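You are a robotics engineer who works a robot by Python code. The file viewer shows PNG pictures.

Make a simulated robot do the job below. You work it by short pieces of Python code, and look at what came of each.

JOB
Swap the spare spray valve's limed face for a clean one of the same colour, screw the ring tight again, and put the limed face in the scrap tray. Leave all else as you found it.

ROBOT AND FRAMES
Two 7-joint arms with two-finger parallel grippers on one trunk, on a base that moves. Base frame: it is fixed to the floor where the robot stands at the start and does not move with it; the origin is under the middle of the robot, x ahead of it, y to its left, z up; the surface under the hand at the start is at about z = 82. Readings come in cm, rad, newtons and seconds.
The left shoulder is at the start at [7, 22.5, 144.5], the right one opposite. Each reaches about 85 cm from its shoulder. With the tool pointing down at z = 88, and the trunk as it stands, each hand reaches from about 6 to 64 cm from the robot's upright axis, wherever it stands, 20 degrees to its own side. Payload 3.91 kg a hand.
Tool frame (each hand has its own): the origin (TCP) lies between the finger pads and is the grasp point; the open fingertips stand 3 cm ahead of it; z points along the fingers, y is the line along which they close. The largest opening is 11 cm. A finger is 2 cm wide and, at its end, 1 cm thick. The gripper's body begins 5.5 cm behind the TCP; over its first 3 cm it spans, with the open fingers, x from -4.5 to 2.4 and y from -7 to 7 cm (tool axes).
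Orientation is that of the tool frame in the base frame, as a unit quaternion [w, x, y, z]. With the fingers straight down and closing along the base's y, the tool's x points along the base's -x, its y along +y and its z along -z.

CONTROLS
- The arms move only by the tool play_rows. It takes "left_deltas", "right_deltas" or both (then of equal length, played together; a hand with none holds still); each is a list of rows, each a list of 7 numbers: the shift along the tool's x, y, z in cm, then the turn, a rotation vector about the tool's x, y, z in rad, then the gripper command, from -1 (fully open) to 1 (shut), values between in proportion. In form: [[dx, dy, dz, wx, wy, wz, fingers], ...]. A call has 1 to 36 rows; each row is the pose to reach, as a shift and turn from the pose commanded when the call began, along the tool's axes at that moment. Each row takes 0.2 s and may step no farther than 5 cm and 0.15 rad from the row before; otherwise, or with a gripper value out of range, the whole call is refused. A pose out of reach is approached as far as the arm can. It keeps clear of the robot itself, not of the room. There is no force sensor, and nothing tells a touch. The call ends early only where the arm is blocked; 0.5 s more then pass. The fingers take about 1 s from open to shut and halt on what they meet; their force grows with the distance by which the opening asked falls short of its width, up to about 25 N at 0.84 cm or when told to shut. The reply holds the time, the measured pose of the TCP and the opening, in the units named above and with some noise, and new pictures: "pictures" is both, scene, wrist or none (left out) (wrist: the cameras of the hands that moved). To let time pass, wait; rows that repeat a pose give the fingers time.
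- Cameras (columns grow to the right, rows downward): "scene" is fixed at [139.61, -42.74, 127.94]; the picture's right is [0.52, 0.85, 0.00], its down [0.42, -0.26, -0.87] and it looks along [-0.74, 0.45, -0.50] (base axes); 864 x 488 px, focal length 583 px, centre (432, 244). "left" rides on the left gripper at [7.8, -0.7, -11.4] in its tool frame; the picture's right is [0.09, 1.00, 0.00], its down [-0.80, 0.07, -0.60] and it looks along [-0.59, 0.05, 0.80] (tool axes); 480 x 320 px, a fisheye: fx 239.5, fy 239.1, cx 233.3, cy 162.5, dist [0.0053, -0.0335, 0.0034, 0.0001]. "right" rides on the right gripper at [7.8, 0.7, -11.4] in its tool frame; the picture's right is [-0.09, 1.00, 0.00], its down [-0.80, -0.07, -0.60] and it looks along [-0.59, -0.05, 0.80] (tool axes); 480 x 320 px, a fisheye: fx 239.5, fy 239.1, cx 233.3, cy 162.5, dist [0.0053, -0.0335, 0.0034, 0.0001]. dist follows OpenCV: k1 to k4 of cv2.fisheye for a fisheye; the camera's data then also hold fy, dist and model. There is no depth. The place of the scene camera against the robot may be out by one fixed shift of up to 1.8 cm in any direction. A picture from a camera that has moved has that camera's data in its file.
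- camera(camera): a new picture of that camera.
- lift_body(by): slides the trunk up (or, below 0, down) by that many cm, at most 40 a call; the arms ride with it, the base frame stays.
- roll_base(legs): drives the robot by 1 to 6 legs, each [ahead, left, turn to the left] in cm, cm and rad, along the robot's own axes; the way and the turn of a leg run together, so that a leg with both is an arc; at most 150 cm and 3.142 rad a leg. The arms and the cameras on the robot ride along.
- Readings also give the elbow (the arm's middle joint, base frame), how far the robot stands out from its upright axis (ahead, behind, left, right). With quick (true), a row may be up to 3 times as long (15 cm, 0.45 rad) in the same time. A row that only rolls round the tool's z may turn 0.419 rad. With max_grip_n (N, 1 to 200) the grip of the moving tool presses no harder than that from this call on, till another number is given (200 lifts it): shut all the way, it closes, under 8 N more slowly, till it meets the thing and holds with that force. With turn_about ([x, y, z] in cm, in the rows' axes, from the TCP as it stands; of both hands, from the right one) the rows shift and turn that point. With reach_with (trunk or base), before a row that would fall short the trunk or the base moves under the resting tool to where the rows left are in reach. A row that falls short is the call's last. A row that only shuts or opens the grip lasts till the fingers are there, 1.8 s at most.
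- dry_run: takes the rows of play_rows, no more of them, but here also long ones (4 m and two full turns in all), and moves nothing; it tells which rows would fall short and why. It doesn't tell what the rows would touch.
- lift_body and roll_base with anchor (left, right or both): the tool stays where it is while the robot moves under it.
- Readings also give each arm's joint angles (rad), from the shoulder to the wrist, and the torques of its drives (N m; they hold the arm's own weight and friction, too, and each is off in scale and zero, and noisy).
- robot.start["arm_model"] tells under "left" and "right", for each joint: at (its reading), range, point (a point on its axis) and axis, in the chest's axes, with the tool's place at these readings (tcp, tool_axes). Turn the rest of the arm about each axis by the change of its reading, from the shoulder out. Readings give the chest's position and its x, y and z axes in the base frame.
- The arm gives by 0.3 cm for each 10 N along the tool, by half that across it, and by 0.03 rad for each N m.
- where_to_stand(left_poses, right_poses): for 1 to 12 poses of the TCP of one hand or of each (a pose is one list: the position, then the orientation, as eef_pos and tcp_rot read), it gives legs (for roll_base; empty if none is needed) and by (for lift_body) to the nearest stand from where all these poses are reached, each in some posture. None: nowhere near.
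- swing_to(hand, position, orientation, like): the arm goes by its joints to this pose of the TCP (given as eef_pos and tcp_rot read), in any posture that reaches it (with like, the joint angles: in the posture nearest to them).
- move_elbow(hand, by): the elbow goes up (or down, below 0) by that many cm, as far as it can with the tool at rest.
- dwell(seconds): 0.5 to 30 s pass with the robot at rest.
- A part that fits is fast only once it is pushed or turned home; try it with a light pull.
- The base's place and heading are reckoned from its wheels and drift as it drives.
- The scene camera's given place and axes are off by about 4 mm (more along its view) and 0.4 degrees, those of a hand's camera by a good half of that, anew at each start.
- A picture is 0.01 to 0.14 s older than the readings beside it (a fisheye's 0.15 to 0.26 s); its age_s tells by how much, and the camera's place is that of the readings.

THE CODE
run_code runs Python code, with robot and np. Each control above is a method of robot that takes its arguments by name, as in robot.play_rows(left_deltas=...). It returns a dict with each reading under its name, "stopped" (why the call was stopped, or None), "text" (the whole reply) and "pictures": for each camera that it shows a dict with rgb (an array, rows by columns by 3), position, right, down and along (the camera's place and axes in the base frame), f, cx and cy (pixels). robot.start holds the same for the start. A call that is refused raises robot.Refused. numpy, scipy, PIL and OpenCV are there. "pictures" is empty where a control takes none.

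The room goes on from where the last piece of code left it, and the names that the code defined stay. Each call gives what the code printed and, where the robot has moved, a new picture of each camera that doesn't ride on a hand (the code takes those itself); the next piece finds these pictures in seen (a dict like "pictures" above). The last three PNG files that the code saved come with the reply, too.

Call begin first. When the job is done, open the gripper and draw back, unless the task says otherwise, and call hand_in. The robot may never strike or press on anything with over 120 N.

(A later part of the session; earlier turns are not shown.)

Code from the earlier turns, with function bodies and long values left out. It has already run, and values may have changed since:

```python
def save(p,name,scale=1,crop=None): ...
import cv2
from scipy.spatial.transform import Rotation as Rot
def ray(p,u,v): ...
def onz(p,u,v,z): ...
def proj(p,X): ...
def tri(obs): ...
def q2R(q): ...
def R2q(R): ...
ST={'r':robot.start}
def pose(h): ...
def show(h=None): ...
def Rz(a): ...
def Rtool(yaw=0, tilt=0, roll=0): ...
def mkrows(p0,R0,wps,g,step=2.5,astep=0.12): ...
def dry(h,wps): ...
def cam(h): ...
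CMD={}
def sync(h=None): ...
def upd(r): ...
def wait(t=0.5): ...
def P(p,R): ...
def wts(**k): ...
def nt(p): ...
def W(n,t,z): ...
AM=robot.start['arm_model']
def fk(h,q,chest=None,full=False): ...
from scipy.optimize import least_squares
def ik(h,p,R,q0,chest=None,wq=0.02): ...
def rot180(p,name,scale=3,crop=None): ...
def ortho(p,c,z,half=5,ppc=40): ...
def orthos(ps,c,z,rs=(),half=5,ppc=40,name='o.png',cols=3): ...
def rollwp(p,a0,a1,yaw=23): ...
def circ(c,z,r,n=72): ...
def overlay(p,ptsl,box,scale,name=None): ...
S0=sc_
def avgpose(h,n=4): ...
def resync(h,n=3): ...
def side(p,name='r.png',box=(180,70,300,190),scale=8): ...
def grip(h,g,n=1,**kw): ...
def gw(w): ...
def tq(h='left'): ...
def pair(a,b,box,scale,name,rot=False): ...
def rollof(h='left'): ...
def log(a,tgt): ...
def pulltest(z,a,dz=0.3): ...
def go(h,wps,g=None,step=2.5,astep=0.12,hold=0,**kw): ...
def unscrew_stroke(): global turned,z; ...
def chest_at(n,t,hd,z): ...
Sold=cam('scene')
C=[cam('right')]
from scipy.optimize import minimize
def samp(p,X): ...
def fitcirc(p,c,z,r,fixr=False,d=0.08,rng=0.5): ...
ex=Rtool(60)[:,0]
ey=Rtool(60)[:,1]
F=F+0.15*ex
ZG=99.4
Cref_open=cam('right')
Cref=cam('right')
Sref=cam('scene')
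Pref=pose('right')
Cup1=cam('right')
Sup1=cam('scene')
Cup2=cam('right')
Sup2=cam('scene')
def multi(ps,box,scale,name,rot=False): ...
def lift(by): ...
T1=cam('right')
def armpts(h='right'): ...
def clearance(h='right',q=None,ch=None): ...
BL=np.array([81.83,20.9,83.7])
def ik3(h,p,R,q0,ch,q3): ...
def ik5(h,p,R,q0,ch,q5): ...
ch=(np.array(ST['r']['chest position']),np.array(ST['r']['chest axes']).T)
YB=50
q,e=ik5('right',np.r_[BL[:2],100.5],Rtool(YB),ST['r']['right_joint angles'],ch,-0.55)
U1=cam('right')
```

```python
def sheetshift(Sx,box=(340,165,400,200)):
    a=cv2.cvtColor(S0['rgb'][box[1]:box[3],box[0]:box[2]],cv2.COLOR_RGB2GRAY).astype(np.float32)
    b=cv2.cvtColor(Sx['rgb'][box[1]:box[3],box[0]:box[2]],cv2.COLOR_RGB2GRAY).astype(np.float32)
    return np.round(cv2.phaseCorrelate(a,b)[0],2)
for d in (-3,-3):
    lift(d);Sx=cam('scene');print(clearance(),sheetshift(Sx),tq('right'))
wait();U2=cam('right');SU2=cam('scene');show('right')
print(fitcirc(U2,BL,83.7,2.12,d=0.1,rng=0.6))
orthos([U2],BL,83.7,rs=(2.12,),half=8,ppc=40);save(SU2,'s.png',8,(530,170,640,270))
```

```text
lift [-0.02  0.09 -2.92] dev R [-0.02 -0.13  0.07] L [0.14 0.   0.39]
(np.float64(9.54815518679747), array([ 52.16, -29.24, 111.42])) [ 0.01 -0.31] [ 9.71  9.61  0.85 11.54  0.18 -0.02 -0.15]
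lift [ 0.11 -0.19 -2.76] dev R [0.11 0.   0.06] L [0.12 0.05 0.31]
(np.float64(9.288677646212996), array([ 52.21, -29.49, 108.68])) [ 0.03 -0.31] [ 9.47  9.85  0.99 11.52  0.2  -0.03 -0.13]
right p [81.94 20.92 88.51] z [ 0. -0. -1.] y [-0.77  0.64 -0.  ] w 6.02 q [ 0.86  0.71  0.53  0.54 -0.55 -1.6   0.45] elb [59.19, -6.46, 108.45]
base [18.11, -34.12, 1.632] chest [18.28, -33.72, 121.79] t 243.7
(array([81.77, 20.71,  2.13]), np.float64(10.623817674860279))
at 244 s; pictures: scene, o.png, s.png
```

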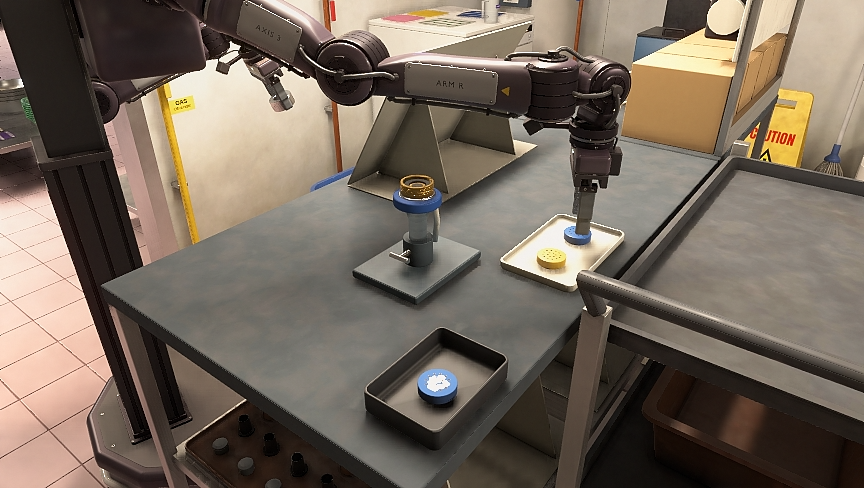

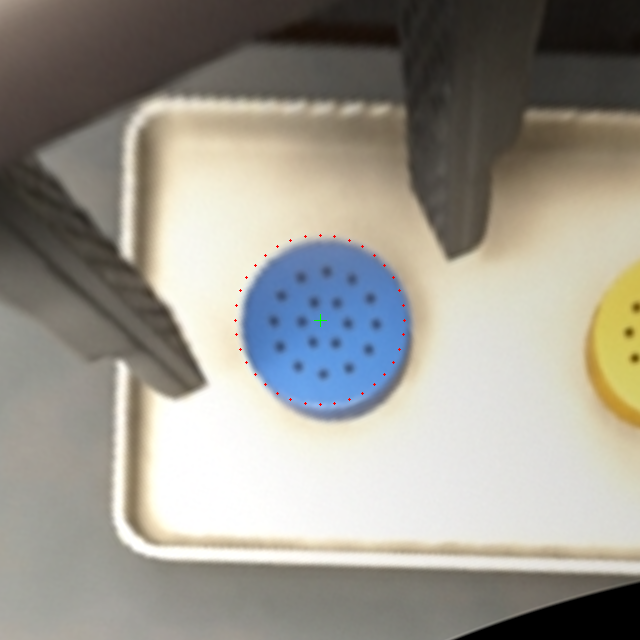

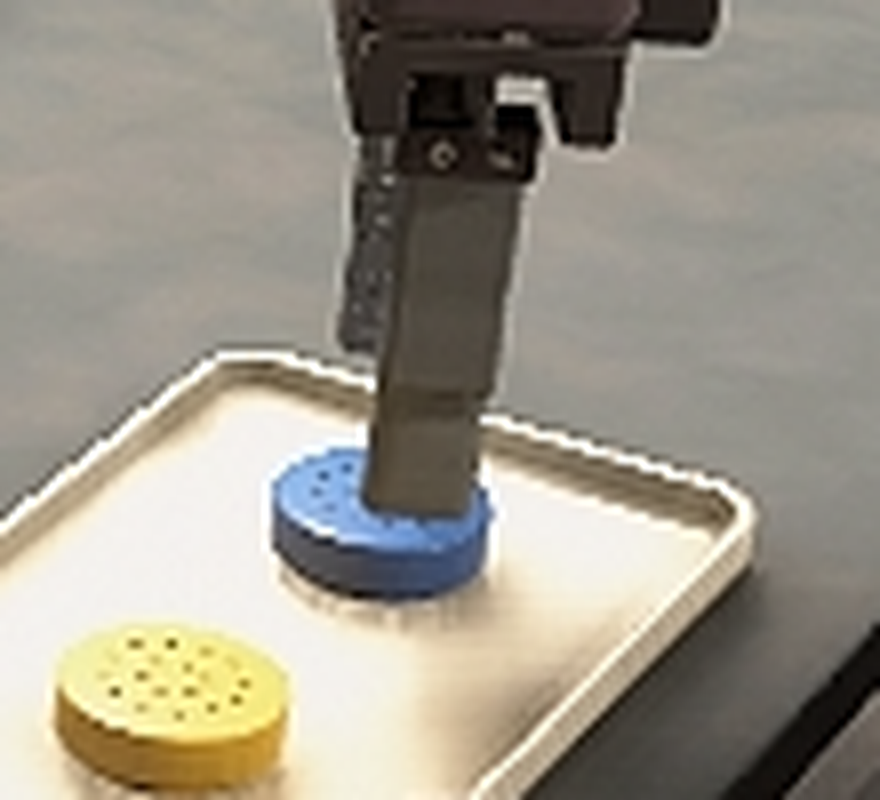

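```python
def toolcam(p,pose_):
    t,R=pose_
    q=dict(p);q['position']=R.T@(p['position']-t)
    for k in('right','down','along'): q[k]=R.T@p[k]
    return q
TCR={k:v for k,v in toolcam(Cref,Pref).items() if k!='rgb'};print(TCR)
def intool(p,TC=None): return dict(TC or TCR,rgb=p['rgb'])
def fitface(p,z=2.45,c=(0,0),arc=(100,260)):
    # far (tool -x) and side edges of the top, in the tool frame
    pt=intool(p);a=np.radians(np.linspace(arc[0],arc[1],60));u=np.stack([np.cos(a),np.sin(a),0*a],1)
    def sc(x):
        c_=np.array([x[0],x[1],z])
        A=samp(pt,c_+u*(x[2]-0.07));B_=samp(pt,c_+u*(x[2]+0.07))
        return -np.sqrt(np.linalg.norm(A-B_,axis=1)+4).mean()
    best=min(([c[0]+i,c[1]+j,2.12] for i in np.arange(-.6,.61,0.1) for j in np.arange(-.6,.61,0.1)),key=sc)
    o=minimize(lambda x:sc([x[0],x[1],2.12]),best[:2],method='Nelder-Mead',options=dict(initial_simplex=np.vstack([best[:2],np.array(best[:2])+np.eye(2)*0.06]),xatol=1e-3,fatol=1e-4))
    return o.x
print('ref',fitface(Cref_open),fitface(Cref),fitface(Cup2),fitface(T1))
BL2=np.array([81.83-0.12,20.9-0.18,83.7])
go('right',[(np.r_[BL2[:2],88.5],Rtool(YB))],g=gw(5.7),hold=2)
lift(-2.4);wait();show('right');print(clearance())
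U3=cam('right');SU3=cam('scene')
print('now',fitface(U3))
multi([Cref_open,U3],(170,70,310,190),5,'r.png');save(SU3,'s.png',10,(540,190,630,270))
```

```text
{'position': array([  7.88,   0.68, -11.24]), 'right': array([-0.09,  1.  , -0.  ]), 'down': array([-0.8 , -0.07, -0.59]), 'along': array([-0.59, -0.05,  0.8 ]), 'f': 239.5, 'cx': 233.3, 'cy': 162.5, 'fy': 239.1, 'dist': array([ 0.01, -0.03,  0.  ,  0.  ]), 'model': 'fisheye', 'age_s': 0.225}
ref [ 0.07 -0.03] [ 0.02 -0.08] [ 0.06 -0.08] [ 0.06 -0.08]
lift [-0.05  0.12 -2.5 ] dev R [0.14 0.01 0.12] L [0.04 0.   0.36]
right p [81.82 20.78 86.2 ] z [-0. -0. -1.] y [-0.77  0.64  0.  ] w 5.69 q [ 0.85  0.71  0.54  0.56 -0.55 -1.61  0.45] elb [59.17, -6.66, 106.0]
base [18.11, -34.12, 1.632] chest [18.24, -33.59, 119.29] t 246.2
(np.float64(9.400231164042847), array([ 52.09, -29.33, 105.9 ]))
now [ 0.09 -0.05]
at 246 s; pictures: scene, r.png, s.png
```

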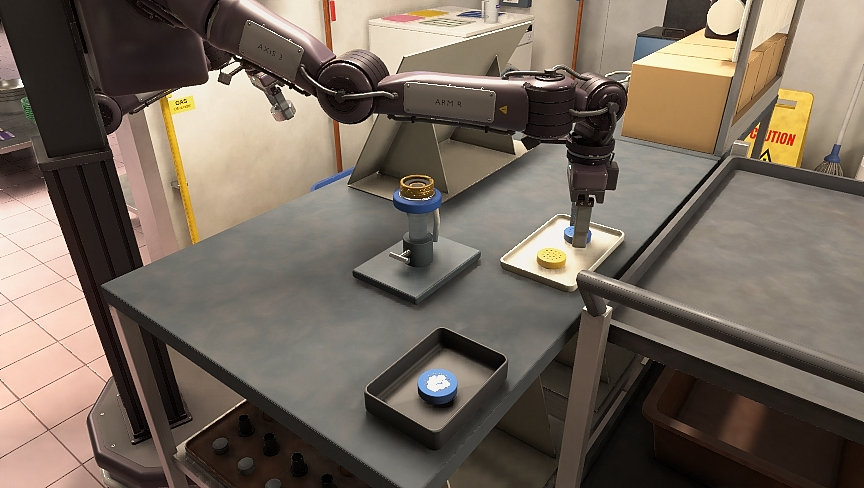

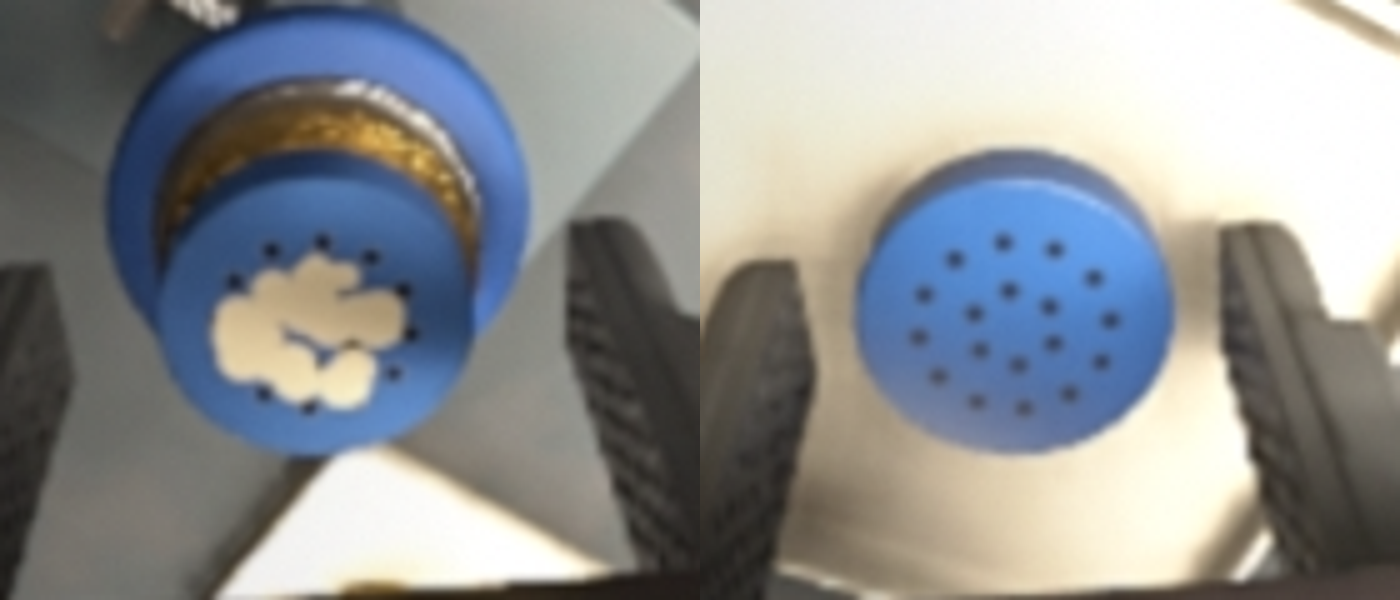

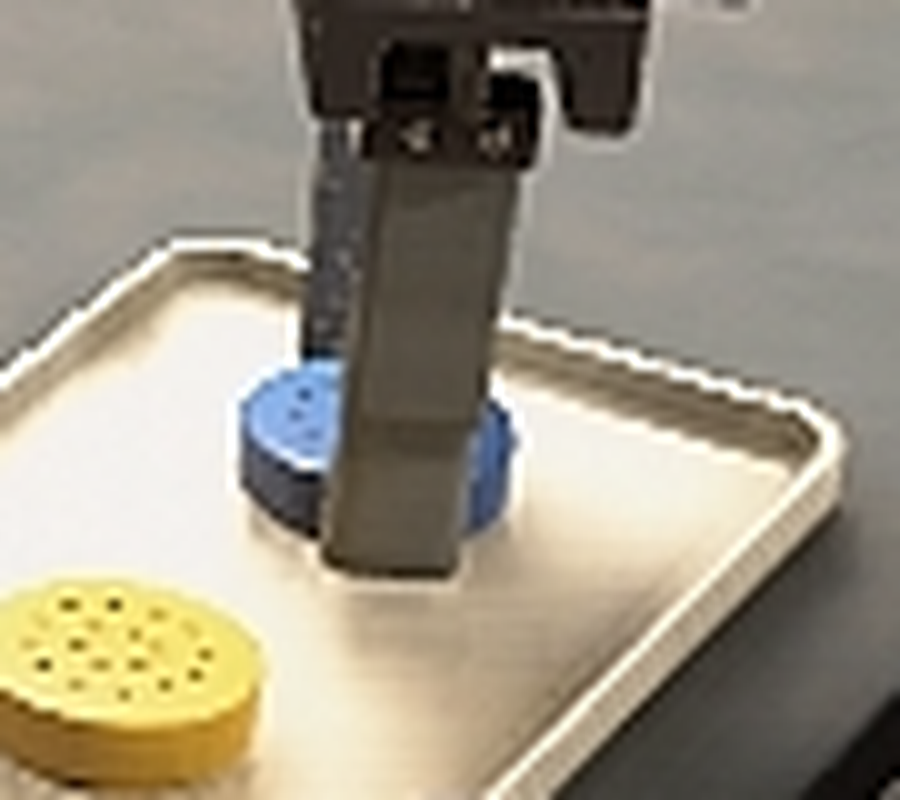

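```python
grip('right',1,n=2,max_grip_n=15);wait();show('right')
U4=cam('right');print('gripped',fitface(U4))
lift(3);U5=cam('right');print(fitface(U5),clearance())
lift(20);wait();show();U6=cam('right');print(fitface(U6))
multi([T1,U4,U6],(180,70,300,190),4,'r.png')
wr=[(W(78,-22,105),Rtool(55)),(np.r_[F[:2],102.3],Rtool(60))]
print(dry('right',wr))
```

```text
right p [81.79 20.78 85.97] z [-0. -0. -1.] y [-0.77  0.64 -0.  ] w 4.2 q [ 0.86  0.71  0.53  0.55 -0.54 -1.61  0.44] elb [59.54, -6.63, 105.96]
base [18.11, -34.12, 1.632] chest [18.21, -33.6, 119.29] t 248.1
gripped [ 0.1  -0.08]
lift [-0.01  0.08  2.69] dev R [ 0.12  0.11 -0.23] L [0.07 0.26 0.17]
[ 0.11 -0.08] (np.float64(8.940256073609486), array([ 52.11, -29.16, 108.69]))
lift [ 0.06  0.01 20.11] dev R [ 0.07  0.01 -0.24] L [0.11 0.1  0.17]
left p [ -4.48   1.19 109.26] z [-0.02  0.38 -0.93] y [-1.   -0.05 -0.  ] w 5.74 q [-0.46 -0.07  0.04  2.45 -0.35 -1.6   0.27] elb [-2.15, -39.58, 114.21]
right p [ 81.84  20.73 109.09] z [-0.   -0.01 -1.  ] y [-0.76  0.64 -0.  ] w 4.2 q [ 0.85  0.71  0.55  0.57 -0.55 -1.62  0.45] elb [59.22, -6.78, 128.4]
base [18.11, -34.12, 1.632] chest [18.25, -33.55, 142.09] t 252.8
[ 0.1  -0.08]
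every row is in reach
at 253 s; pictures: scene, r.png
```

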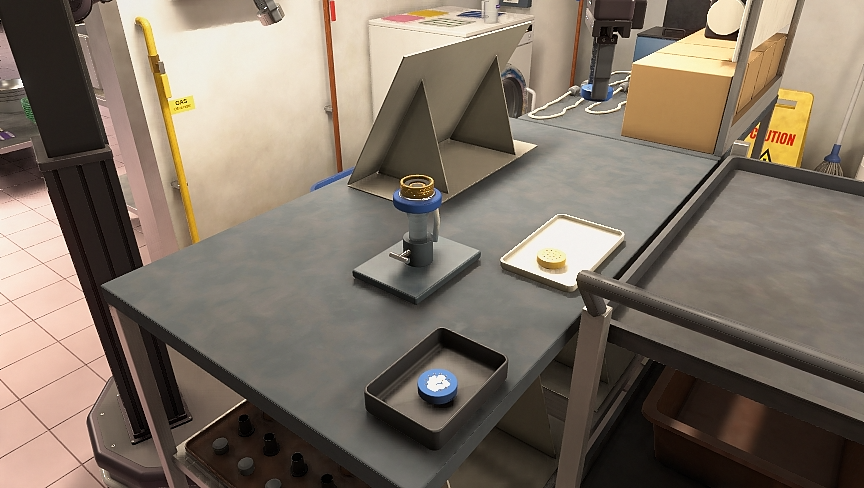

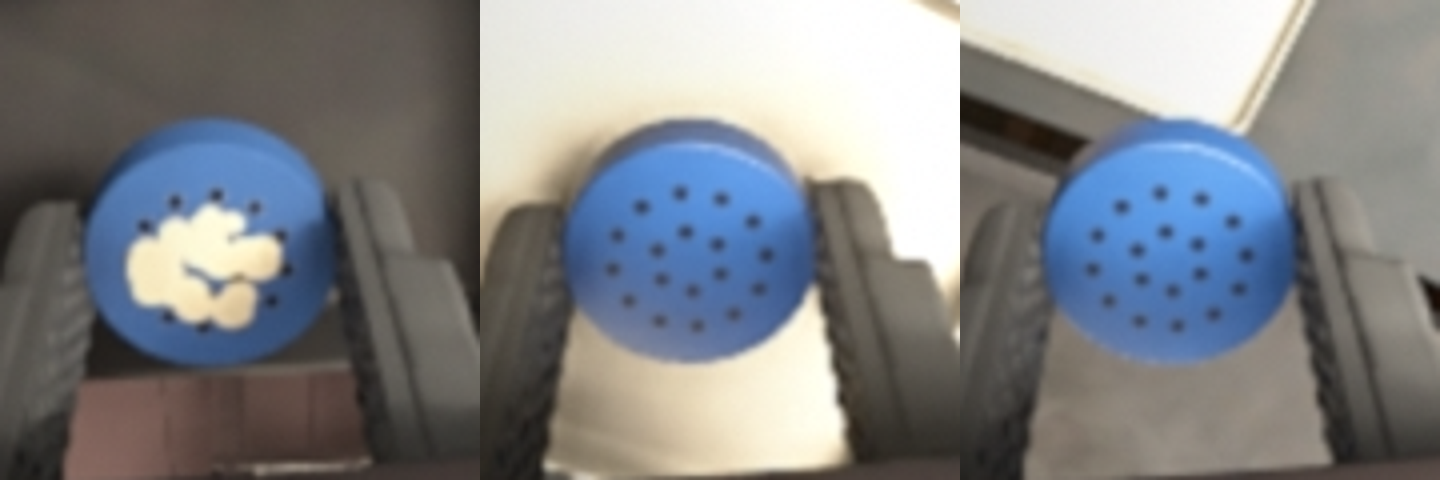

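```python
CMD['right']=(CMD['right'][0]+[0,0,-0.38],CMD['right'][1])
go('right',wr,step=2);print(clearance())
go('right',[(np.r_[F[:2],ZG+2.0],Rtool(60))],step=0.4,hold=1);wait();show('right');print(pose('right')[0]-CMD['right'][0])
N1=cam('right');SN1=cam('scene')
multi([Sup2,SN1],(388,140,448,220),10,'s.png')
multi([Cup2,N1],(180,50,300,180),6,'r.png')
def fitbump(p,TC,z,r=3.35,arc=(-80,80),c=(0,0),d=0.08):
    pt=intool(p,TC);a=np.radians(np.linspace(arc[0],arc[1],80));u=np.stack([np.cos(a),np.sin(a),0*a],1)
    def sc(x):
        c_=np.array([x[0],x[1],z])
        A=samp(pt,c_+u*(r-d));B_=samp(pt,c_+u*(r+d))
        return -np.sqrt(np.linalg.norm(A-B_,axis=1)+4).mean()
    best=min(([c[0]+i,c[1]+j] for i in np.arange(-.6,.61,0.1) for j in np.arange(-.6,.61,0.1)),key=sc)
    o=minimize(sc,best,method='Nelder-Mead',options=dict(initial_simplex=np.vstack([best,np.array(best)+np.eye(2)*0.06]),xatol=1e-3,fatol=1e-4))
    return o.x
print(fitbump(Cup2,TCR,101.5-93.1),fitbump(N1,TCR,101.5-93.1))
```

```text
STOPPED: stopped in row 2 (right hand): the arm was blocked (arm near the robot's body); the commanded pose is now the measured one
DEV [ 6.02 24.89  6.43] 0.165
["stopped in row 2 (right hand): the arm was blocked (arm near the robot's body); the commanded pose is now the measured one"]
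Traceback (most recent call last):
  File "code56", line 3, in <module>
    go('right',wr,step=2);print(clearance())
    ~~^^^^^^^^^^^^^^^^^^^
  File "code27", line 17, in go
    raise RuntimeError('move not completed')
RuntimeError: move not completed
at 255 s; pictures: scene
```

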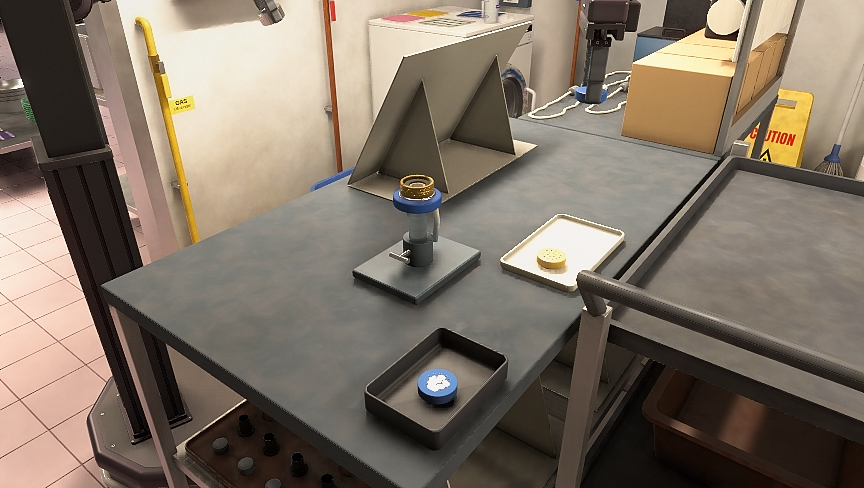

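```python
show();print(tq('right'))
p,R=pose('right')
for wr in ([(p+[0,0,-2],Rtool(55)),(p+[0,0,-2.5],Rtool(100))],
           [(p+[0,0,-2],Rtool(55)),(p+[0,0,-2.5],Rtool(100)),(W(78,-22,104),Rtool(100)),(np.r_[F[:2],102.3],Rtool(80)),(np.r_[F[:2],101.4],Rtool(60))]):
    print(dry('right',wr))
N0=cam('right');print(fitface(N0));save(N0,'r.png',2)
```

```text
left p [ -4.49   1.27 109.23] z [-0.02  0.38 -0.93] y [-1.   -0.05 -0.  ] w 5.74 q [-0.46 -0.07  0.04  2.44 -0.35 -1.59  0.27] elb [-2.35, -39.78, 114.27]
right p [ 81.49  19.77 108.73] z [-0.01 -0.01 -1.  ] y [-0.77  0.64 -0.  ] w 4.2 q [ 0.81  0.61  0.45  0.69  0.45 -1.67 -0.44] elb [57.1, -6.22, 126.71]
base [18.11, -34.13, 1.632] chest [18.2, -33.55, 142.03] t 254.7
[ 9.6   9.06  0.88 12.7   0.04 -0.28 -0.17]
every row is in reach
every row is in reach
[ 0.12 -0.08]
at 255 s; pictures: scene, r.png
```

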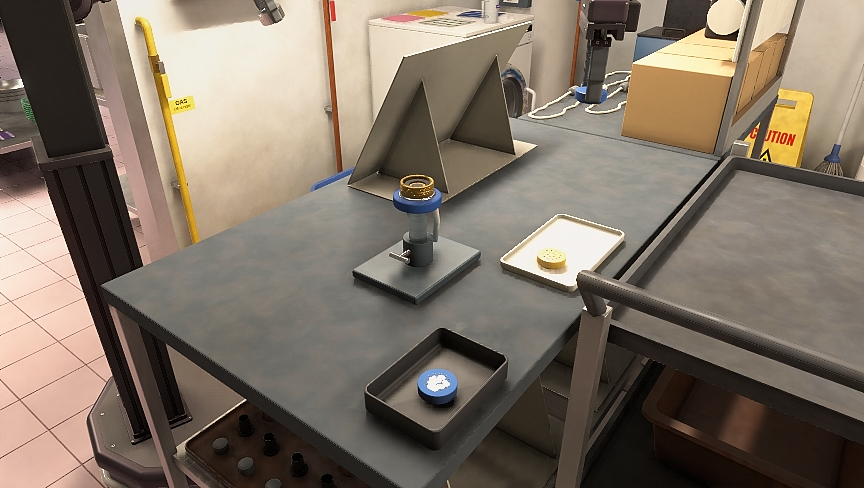

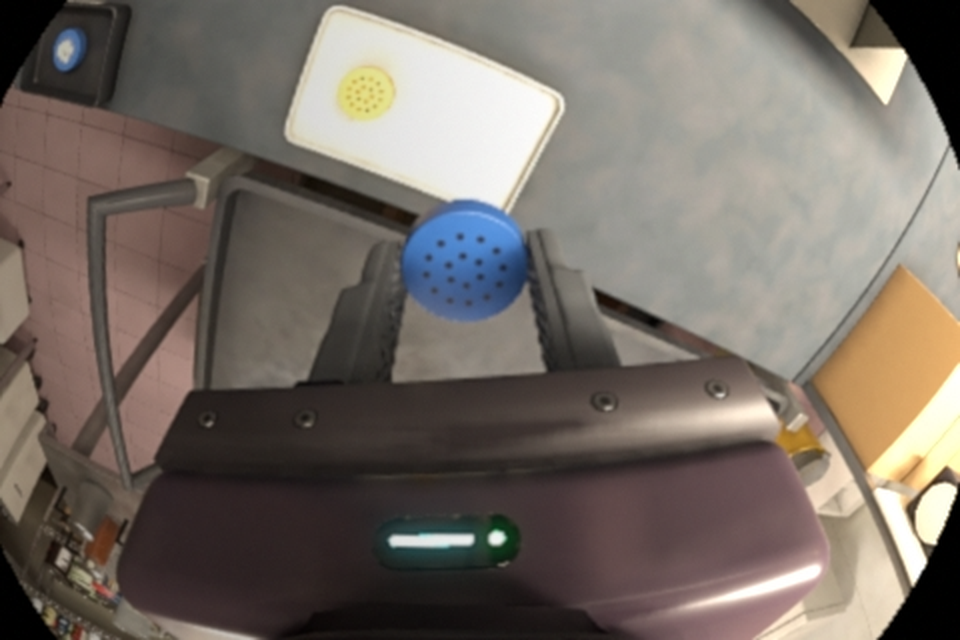

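```python
go('right',[(p+[0,0,-2],Rtool(55)),(p+[0,0,-2.5],Rtool(100))],step=1.0,astep=0.1);show('right')
go('right',[(W(78,-22,104),Rtool(100)),(np.r_[F[:2],102.5],Rtool(85))],step=1.5);show('right');print(clearance())
go('right',[(np.r_[F[:2],ZG+2.2],Rtool(60))],step=0.4,astep=0.06,hold=1);wait();show('right');print(pose('right')[0]-CMD['right'][0])
N1=cam('right');SN1=cam('scene')
multi([Sup2,SN1],(388,140,448,220),10,'s.png')
multi([Cup2,N1],(180,50,300,180),6,'r.png')
def fitbump(p,TC,z,r=3.35,arc=(-80,80),c=(0,0),d=0.08):
    pt=intool(p,TC);a=np.radians(np.linspace(arc[0],arc[1],80));u=np.stack([np.cos(a),np.sin(a),0*a],1)
    def sc(x):
        c_=np.array([x[0],x[1],z])
        A=samp(pt,c_+u*(r-d));B_=samp(pt,c_+u*(r+d))
        return -np.sqrt(np.linalg.norm(A-B_,axis=1)+4).mean()
    best=min(([c[0]+i,c[1]+j] for i in np.arange(-.6,.61,0.1) for j in np.arange(-.6,.61,0.1)),key=sc)
    o=minimize(sc,best,method='Nelder-Mead',options=dict(initial_simplex=np.vstack([best,np.array(best)+np.eye(2)*0.06]),xatol=1e-3,fatol=1e-4))
    return o.x
print(fitbump(Cup2,TCR,101.5-93.1),fitbump(N1,TCR,101.5-93.1),fitface(N1))
```

```text
right p [ 81.63  19.8  106.18] z [ 0.    0.01 -1.  ] y [-0.98 -0.17 -0.01] w 4.2 q [ 0.74  0.61  0.56  0.72  0.01 -1.62 -0.93] elb [56.89, -7.15, 125.39]
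base [18.11, -34.12, 1.632] chest [18.2, -33.57, 142.06] t 257.1
right p [ 75.45  -5.06 102.27] z [ 0.    0.01 -1.  ] y [-1.    0.09 -0.  ] w 4.2 q [ 0.05  0.12  1.09  1.75  0.05 -1.87 -1.  ] elb [44.9, -23.01, 112.67]
base [18.11, -34.12, 1.632] chest [18.21, -33.8, 142.1] t 261.8
(np.float64(19.488304468595665), array([ 32.72, -38.89, 112.6 ]))
right p [ 75.61  -5.18 101.49] z [-0.  0. -1.] y [-0.86  0.5   0.  ] w 4.2 q [ 0.02  0.14  1.03  1.72  0.22 -1.85 -0.67] elb [45.88, -23.95, 112.52]
base [18.11, -34.12, 1.632] chest [18.22, -33.79, 142.1] t 264.3
[ 0.14 -0.06 -0.11]
[-0.24 -0.11] [-0.07 -0.06] [ 0.1  -0.08]
at 264 s; pictures: scene, s.png, r.png
```

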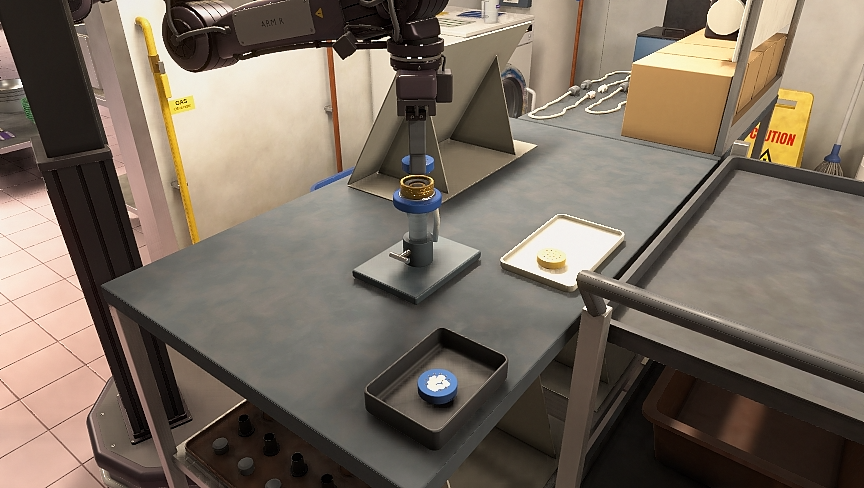

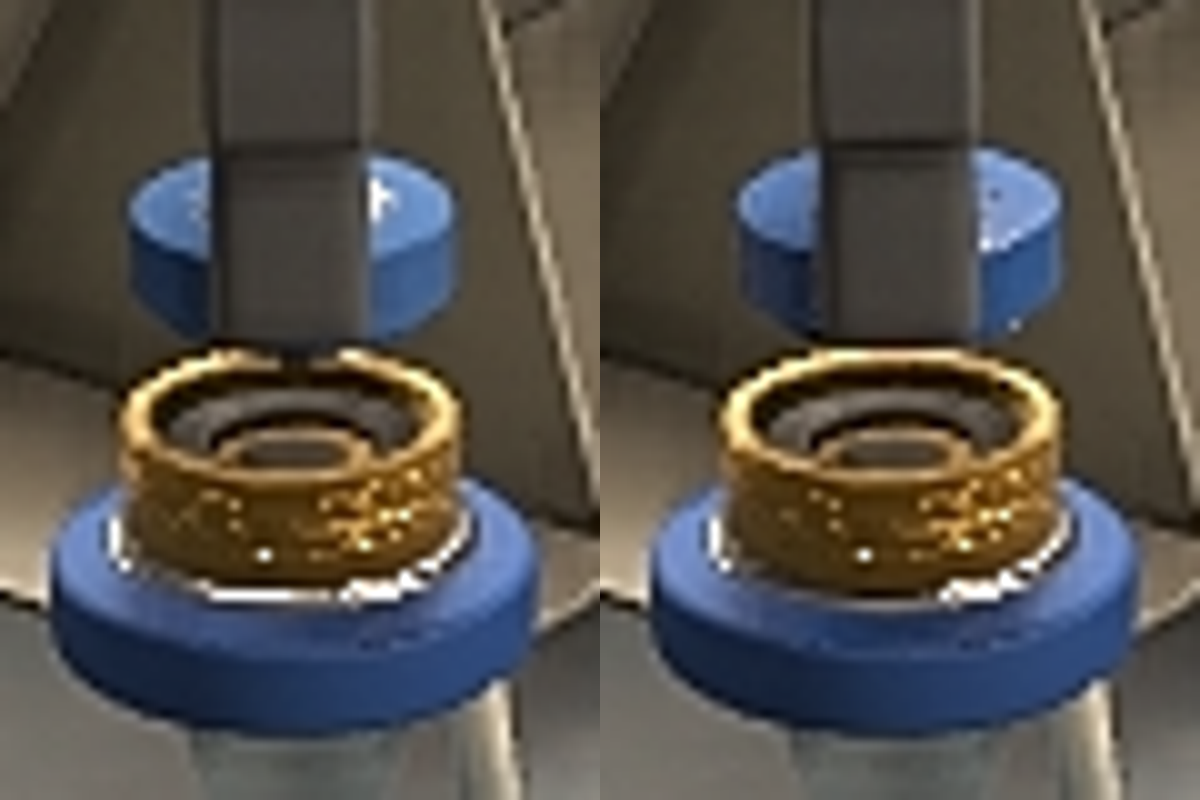

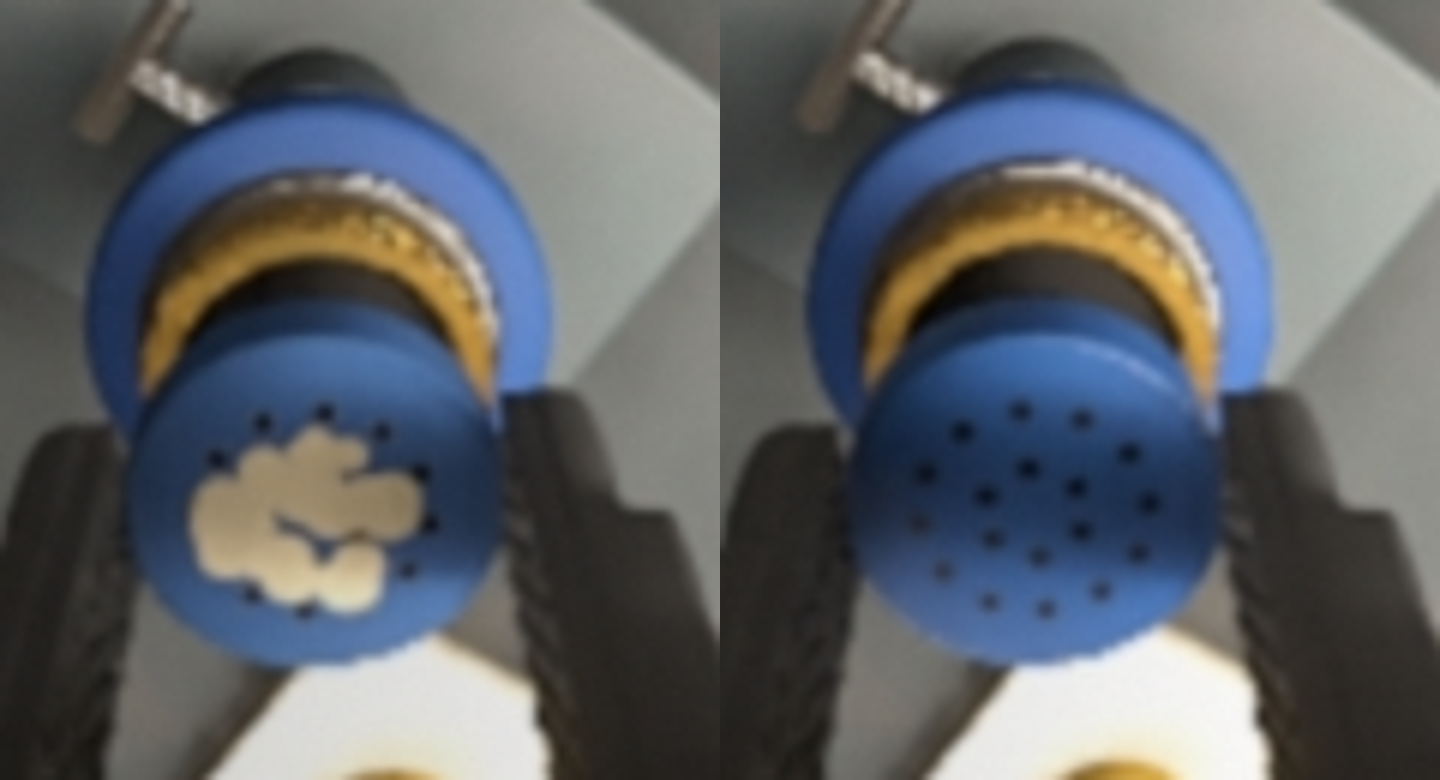

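```python
F2=F+0.12*ex+0.03*ey
go('right',[(np.r_[F2[:2],ZG+0.15+0.7],Rtool(60))],step=0.3,hold=1);wait();print(pose('right')[0]-CMD['right'][0],tq('right'))
N2=cam('right');SN2=cam('scene')
multi([Sup1,SN2],(388,140,448,220),10,'s.png')
multi([Cup1,N2],(180,50,300,180),6,'r.png')
print(fitbump(Cup1,TCR,100.25-93.1),fitbump(N2,TCR,100.25-93.1),fitface(N2),'ref',fitbump(Cref,TCR,99.55-93.1))
```

```text
[ 0.08  0.15 -0.16] [ 2.65  9.58  1.2  12.01  0.08 -0.14 -0.08]
[-0.22 -0.05] [-0.24 -0.14] [ 0.09 -0.08] ref [-0.03 -0.02]
at 266 s; pictures: scene, s.png, r.png
```

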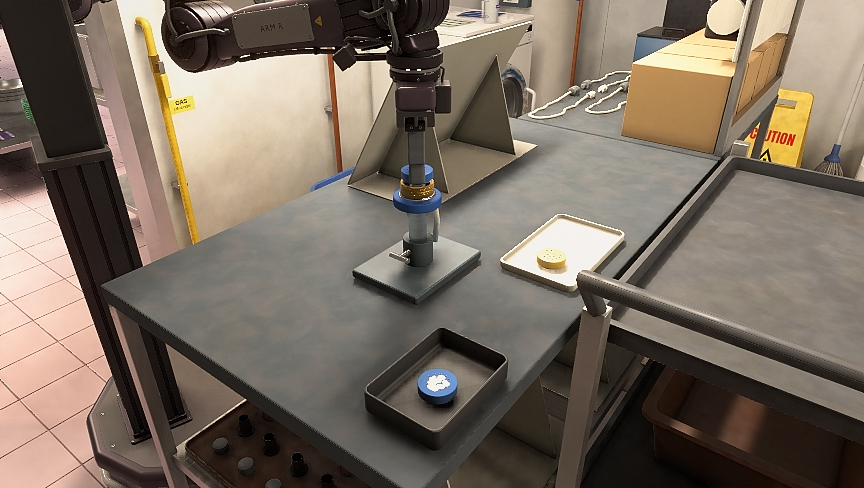

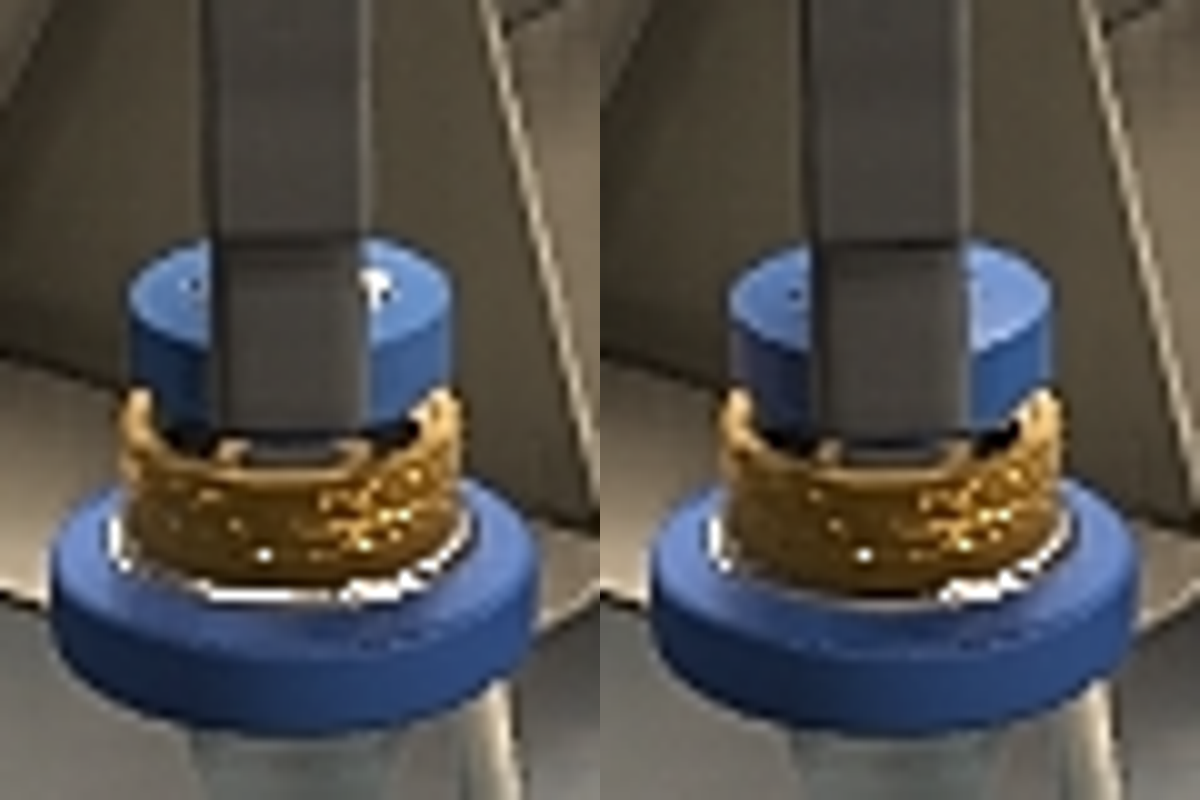

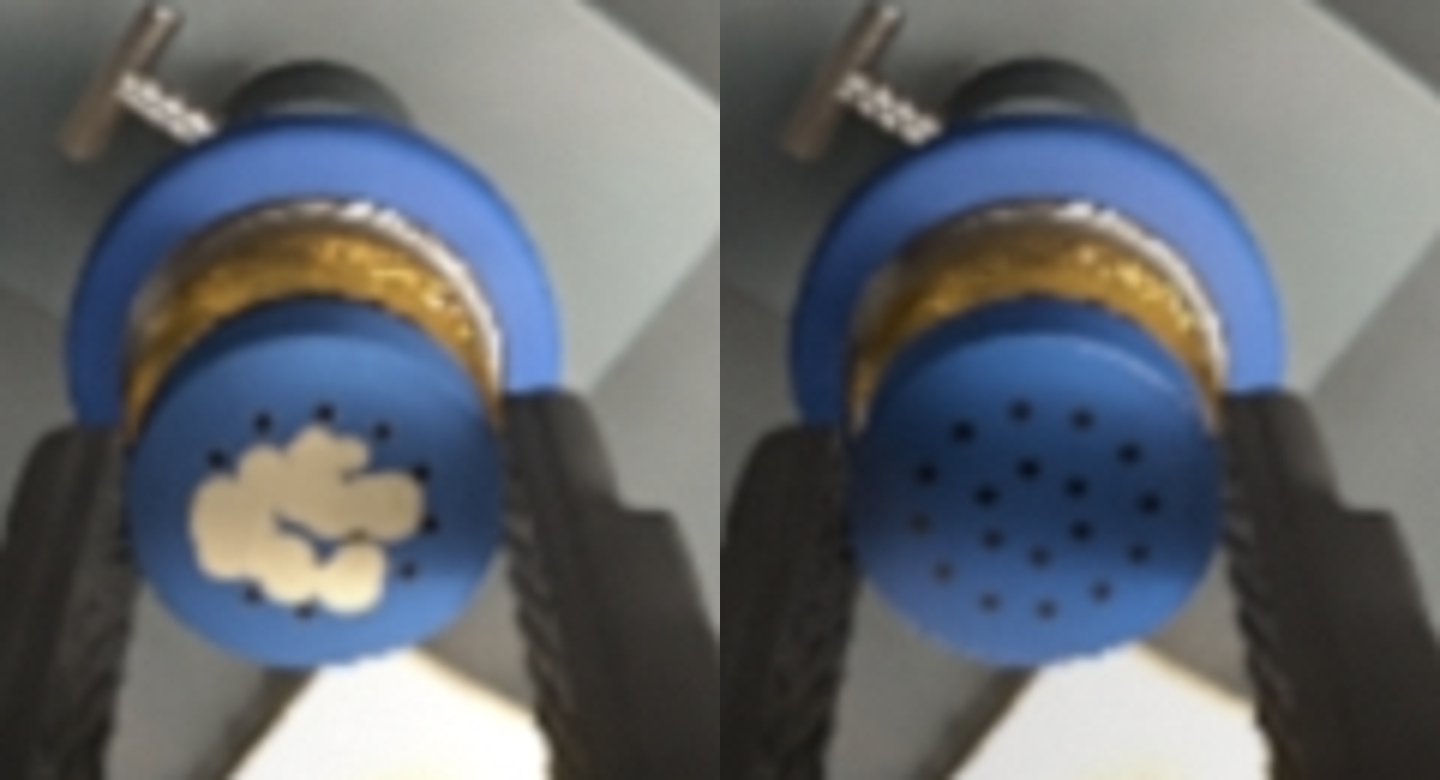

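```python
F2=F2-0.02*ex
ss=[]
for zz in (99.95,99.7,99.5,99.35):
    go('right',[(np.r_[F2[:2],zz],Rtool(60))],step=0.15,hold=1);print(zz,pose('right')[0]-CMD['right'][0],tq('right'))
    ss.append(cam('scene'))
wait();N3=cam('right');SN3=cam('scene')
multi([Sref,SN3],(388,140,448,220),10,'s.png')
multi([Cref,N3],(180,50,300,180),6,'r.png');print(fitface(N3),fitbump(N3,TCR,99.55-93.1))
```

```text
99.95 [ 0.08  0.18 -0.16] [ 3.36  9.62  1.01 11.79 -0.02 -0.07 -0.11]
99.7 [0.08 0.13 0.02] [ 3.12  9.02  1.18 10.51  0.04  0.33 -0.15]
99.5 [ 0.1   0.03 -0.03] [ 2.7   8.16  1.01 11.32  0.05  0.35 -0.12]
99.35 [0.1  0.03 0.12] [ 2.48  7.97  0.98 10.14  0.06  0.2  -0.09]
[ 0.08 -0.08] [-0.18 -0.14]
at 270 s; pictures: scene, s.png, r.png
```

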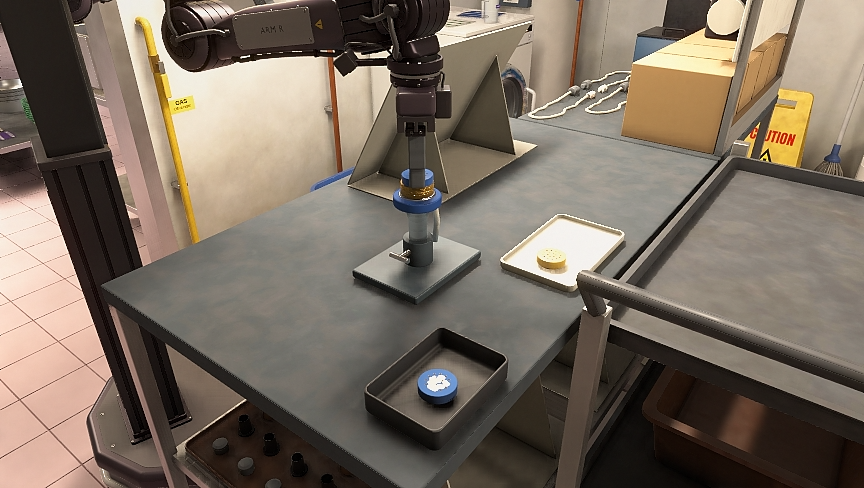

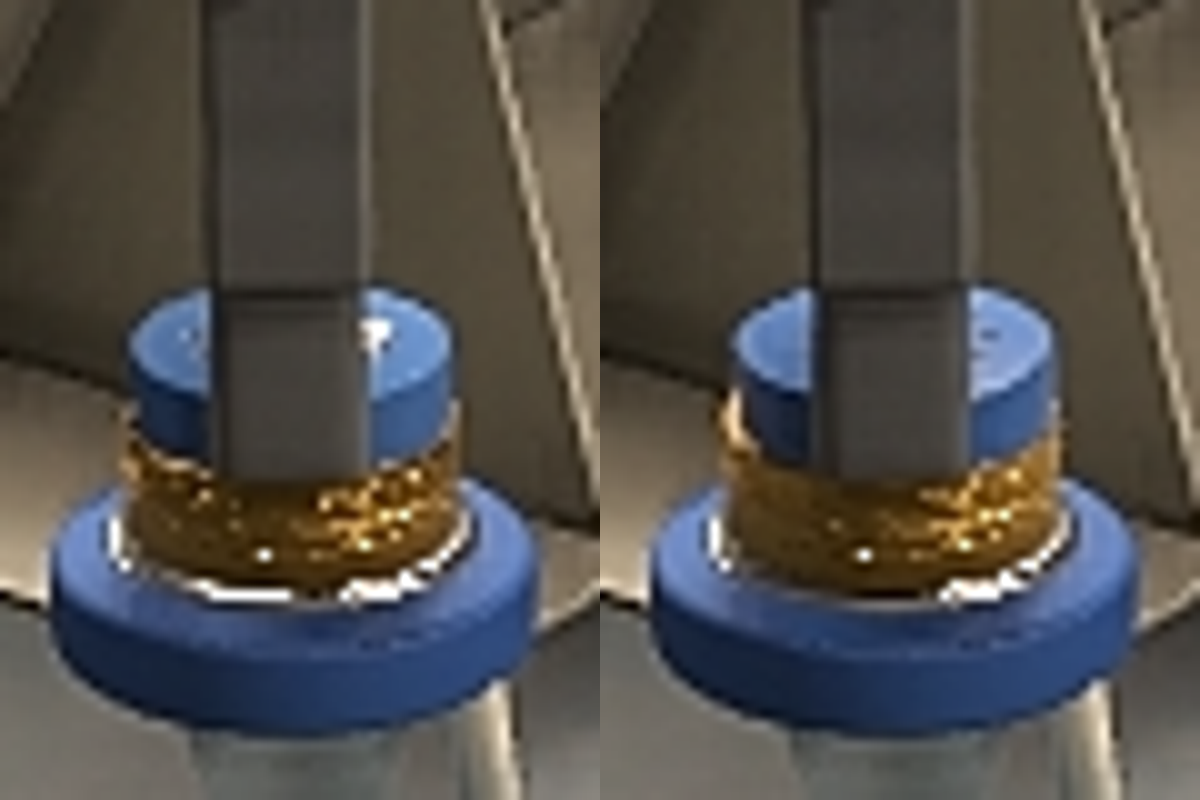

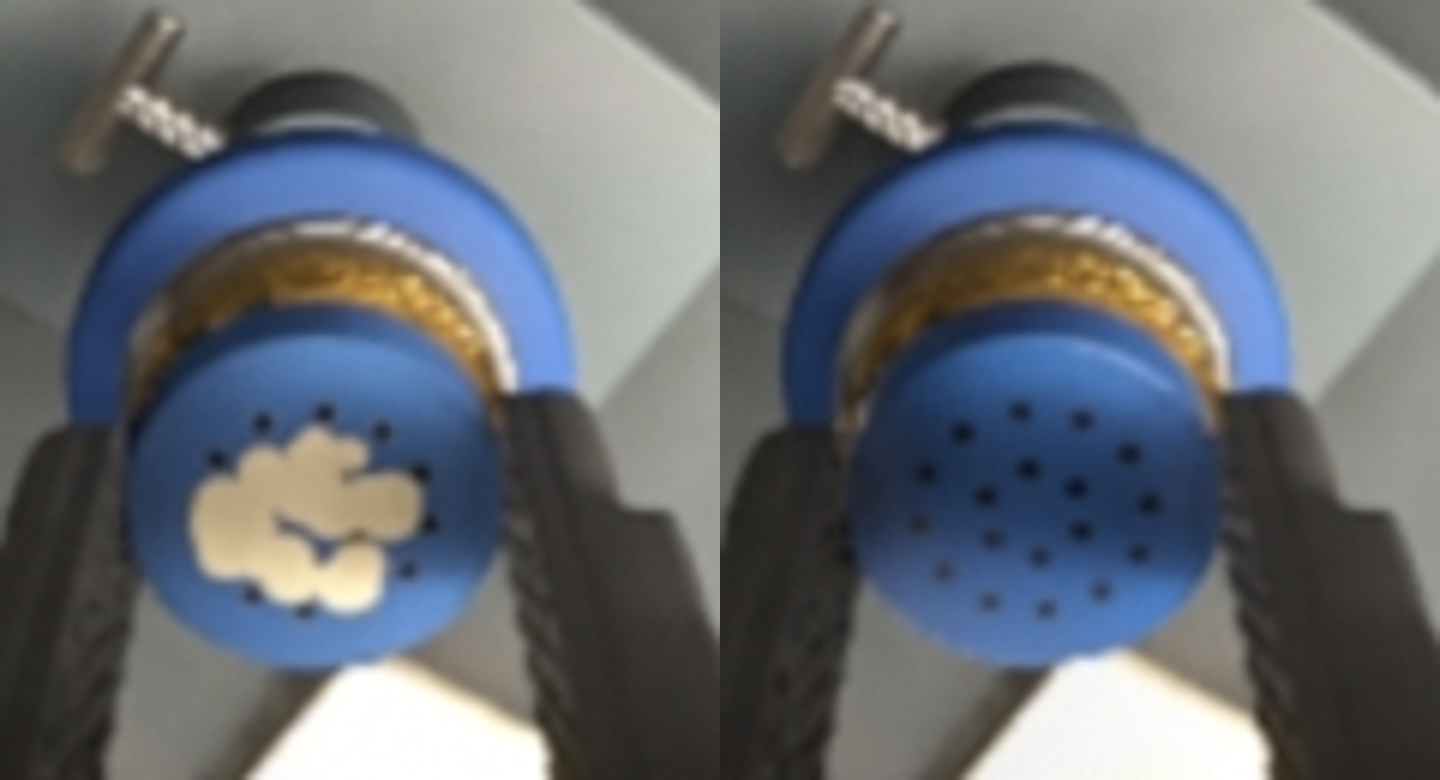

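```python
go('right',[(np.r_[F2[:2],99.5],Rtool(60))],hold=1)
grip('right',gw(7.0),n=2);wait()
go('right',[(np.r_[F2[:2],103],Rtool(65))],step=0.6,hold=1);wait()
N4=cam('right');print(fitcirc(N4,F,97.1,2.12),fitcirc(C[0],F,97.1,2.12))
wr=[(W(60,-36,107),Rtool(23,20,-30)),(W(52.4,-34,108.5),Rtool(23,25,0))]
t=dry('right',wr);print(t)
if 'fall short' not in t: go('right',wr,step=1.5,astep=0.08)
wait();SN4=cam('scene');show()
multi([Sold,SN4],(388,155,448,220),10,'s.png');multi([C[0],N4],(190,45,290,145),6,'r.png')
```

```text
(array([75.54, -5.07,  2.13]), np.float64(7.260209031465323)) (array([75.64, -4.93,  2.14]), np.float64(7.652188136898636))
every row is in reach
left p [ -4.52   1.24 109.24] z [-0.02  0.38 -0.93] y [-1.   -0.05 -0.  ] w 5.74 q [-0.45 -0.06  0.03  2.44 -0.35 -1.6   0.27] elb [-2.32, -39.59, 114.16]
right p [ 61.55 -10.74 108.28] z [ 0.39  0.18 -0.9 ] y [-0.4   0.92  0.01] w 6.99 q [-0.76 -0.04  0.44  2.51  0.79 -1.47  0.11] elb [40.71, -44.96, 119.0]
base [18.11, -34.12, 1.632] chest [18.06, -33.94, 142.12] t 278.5
at 279 s; pictures: scene, s.png, r.png
```

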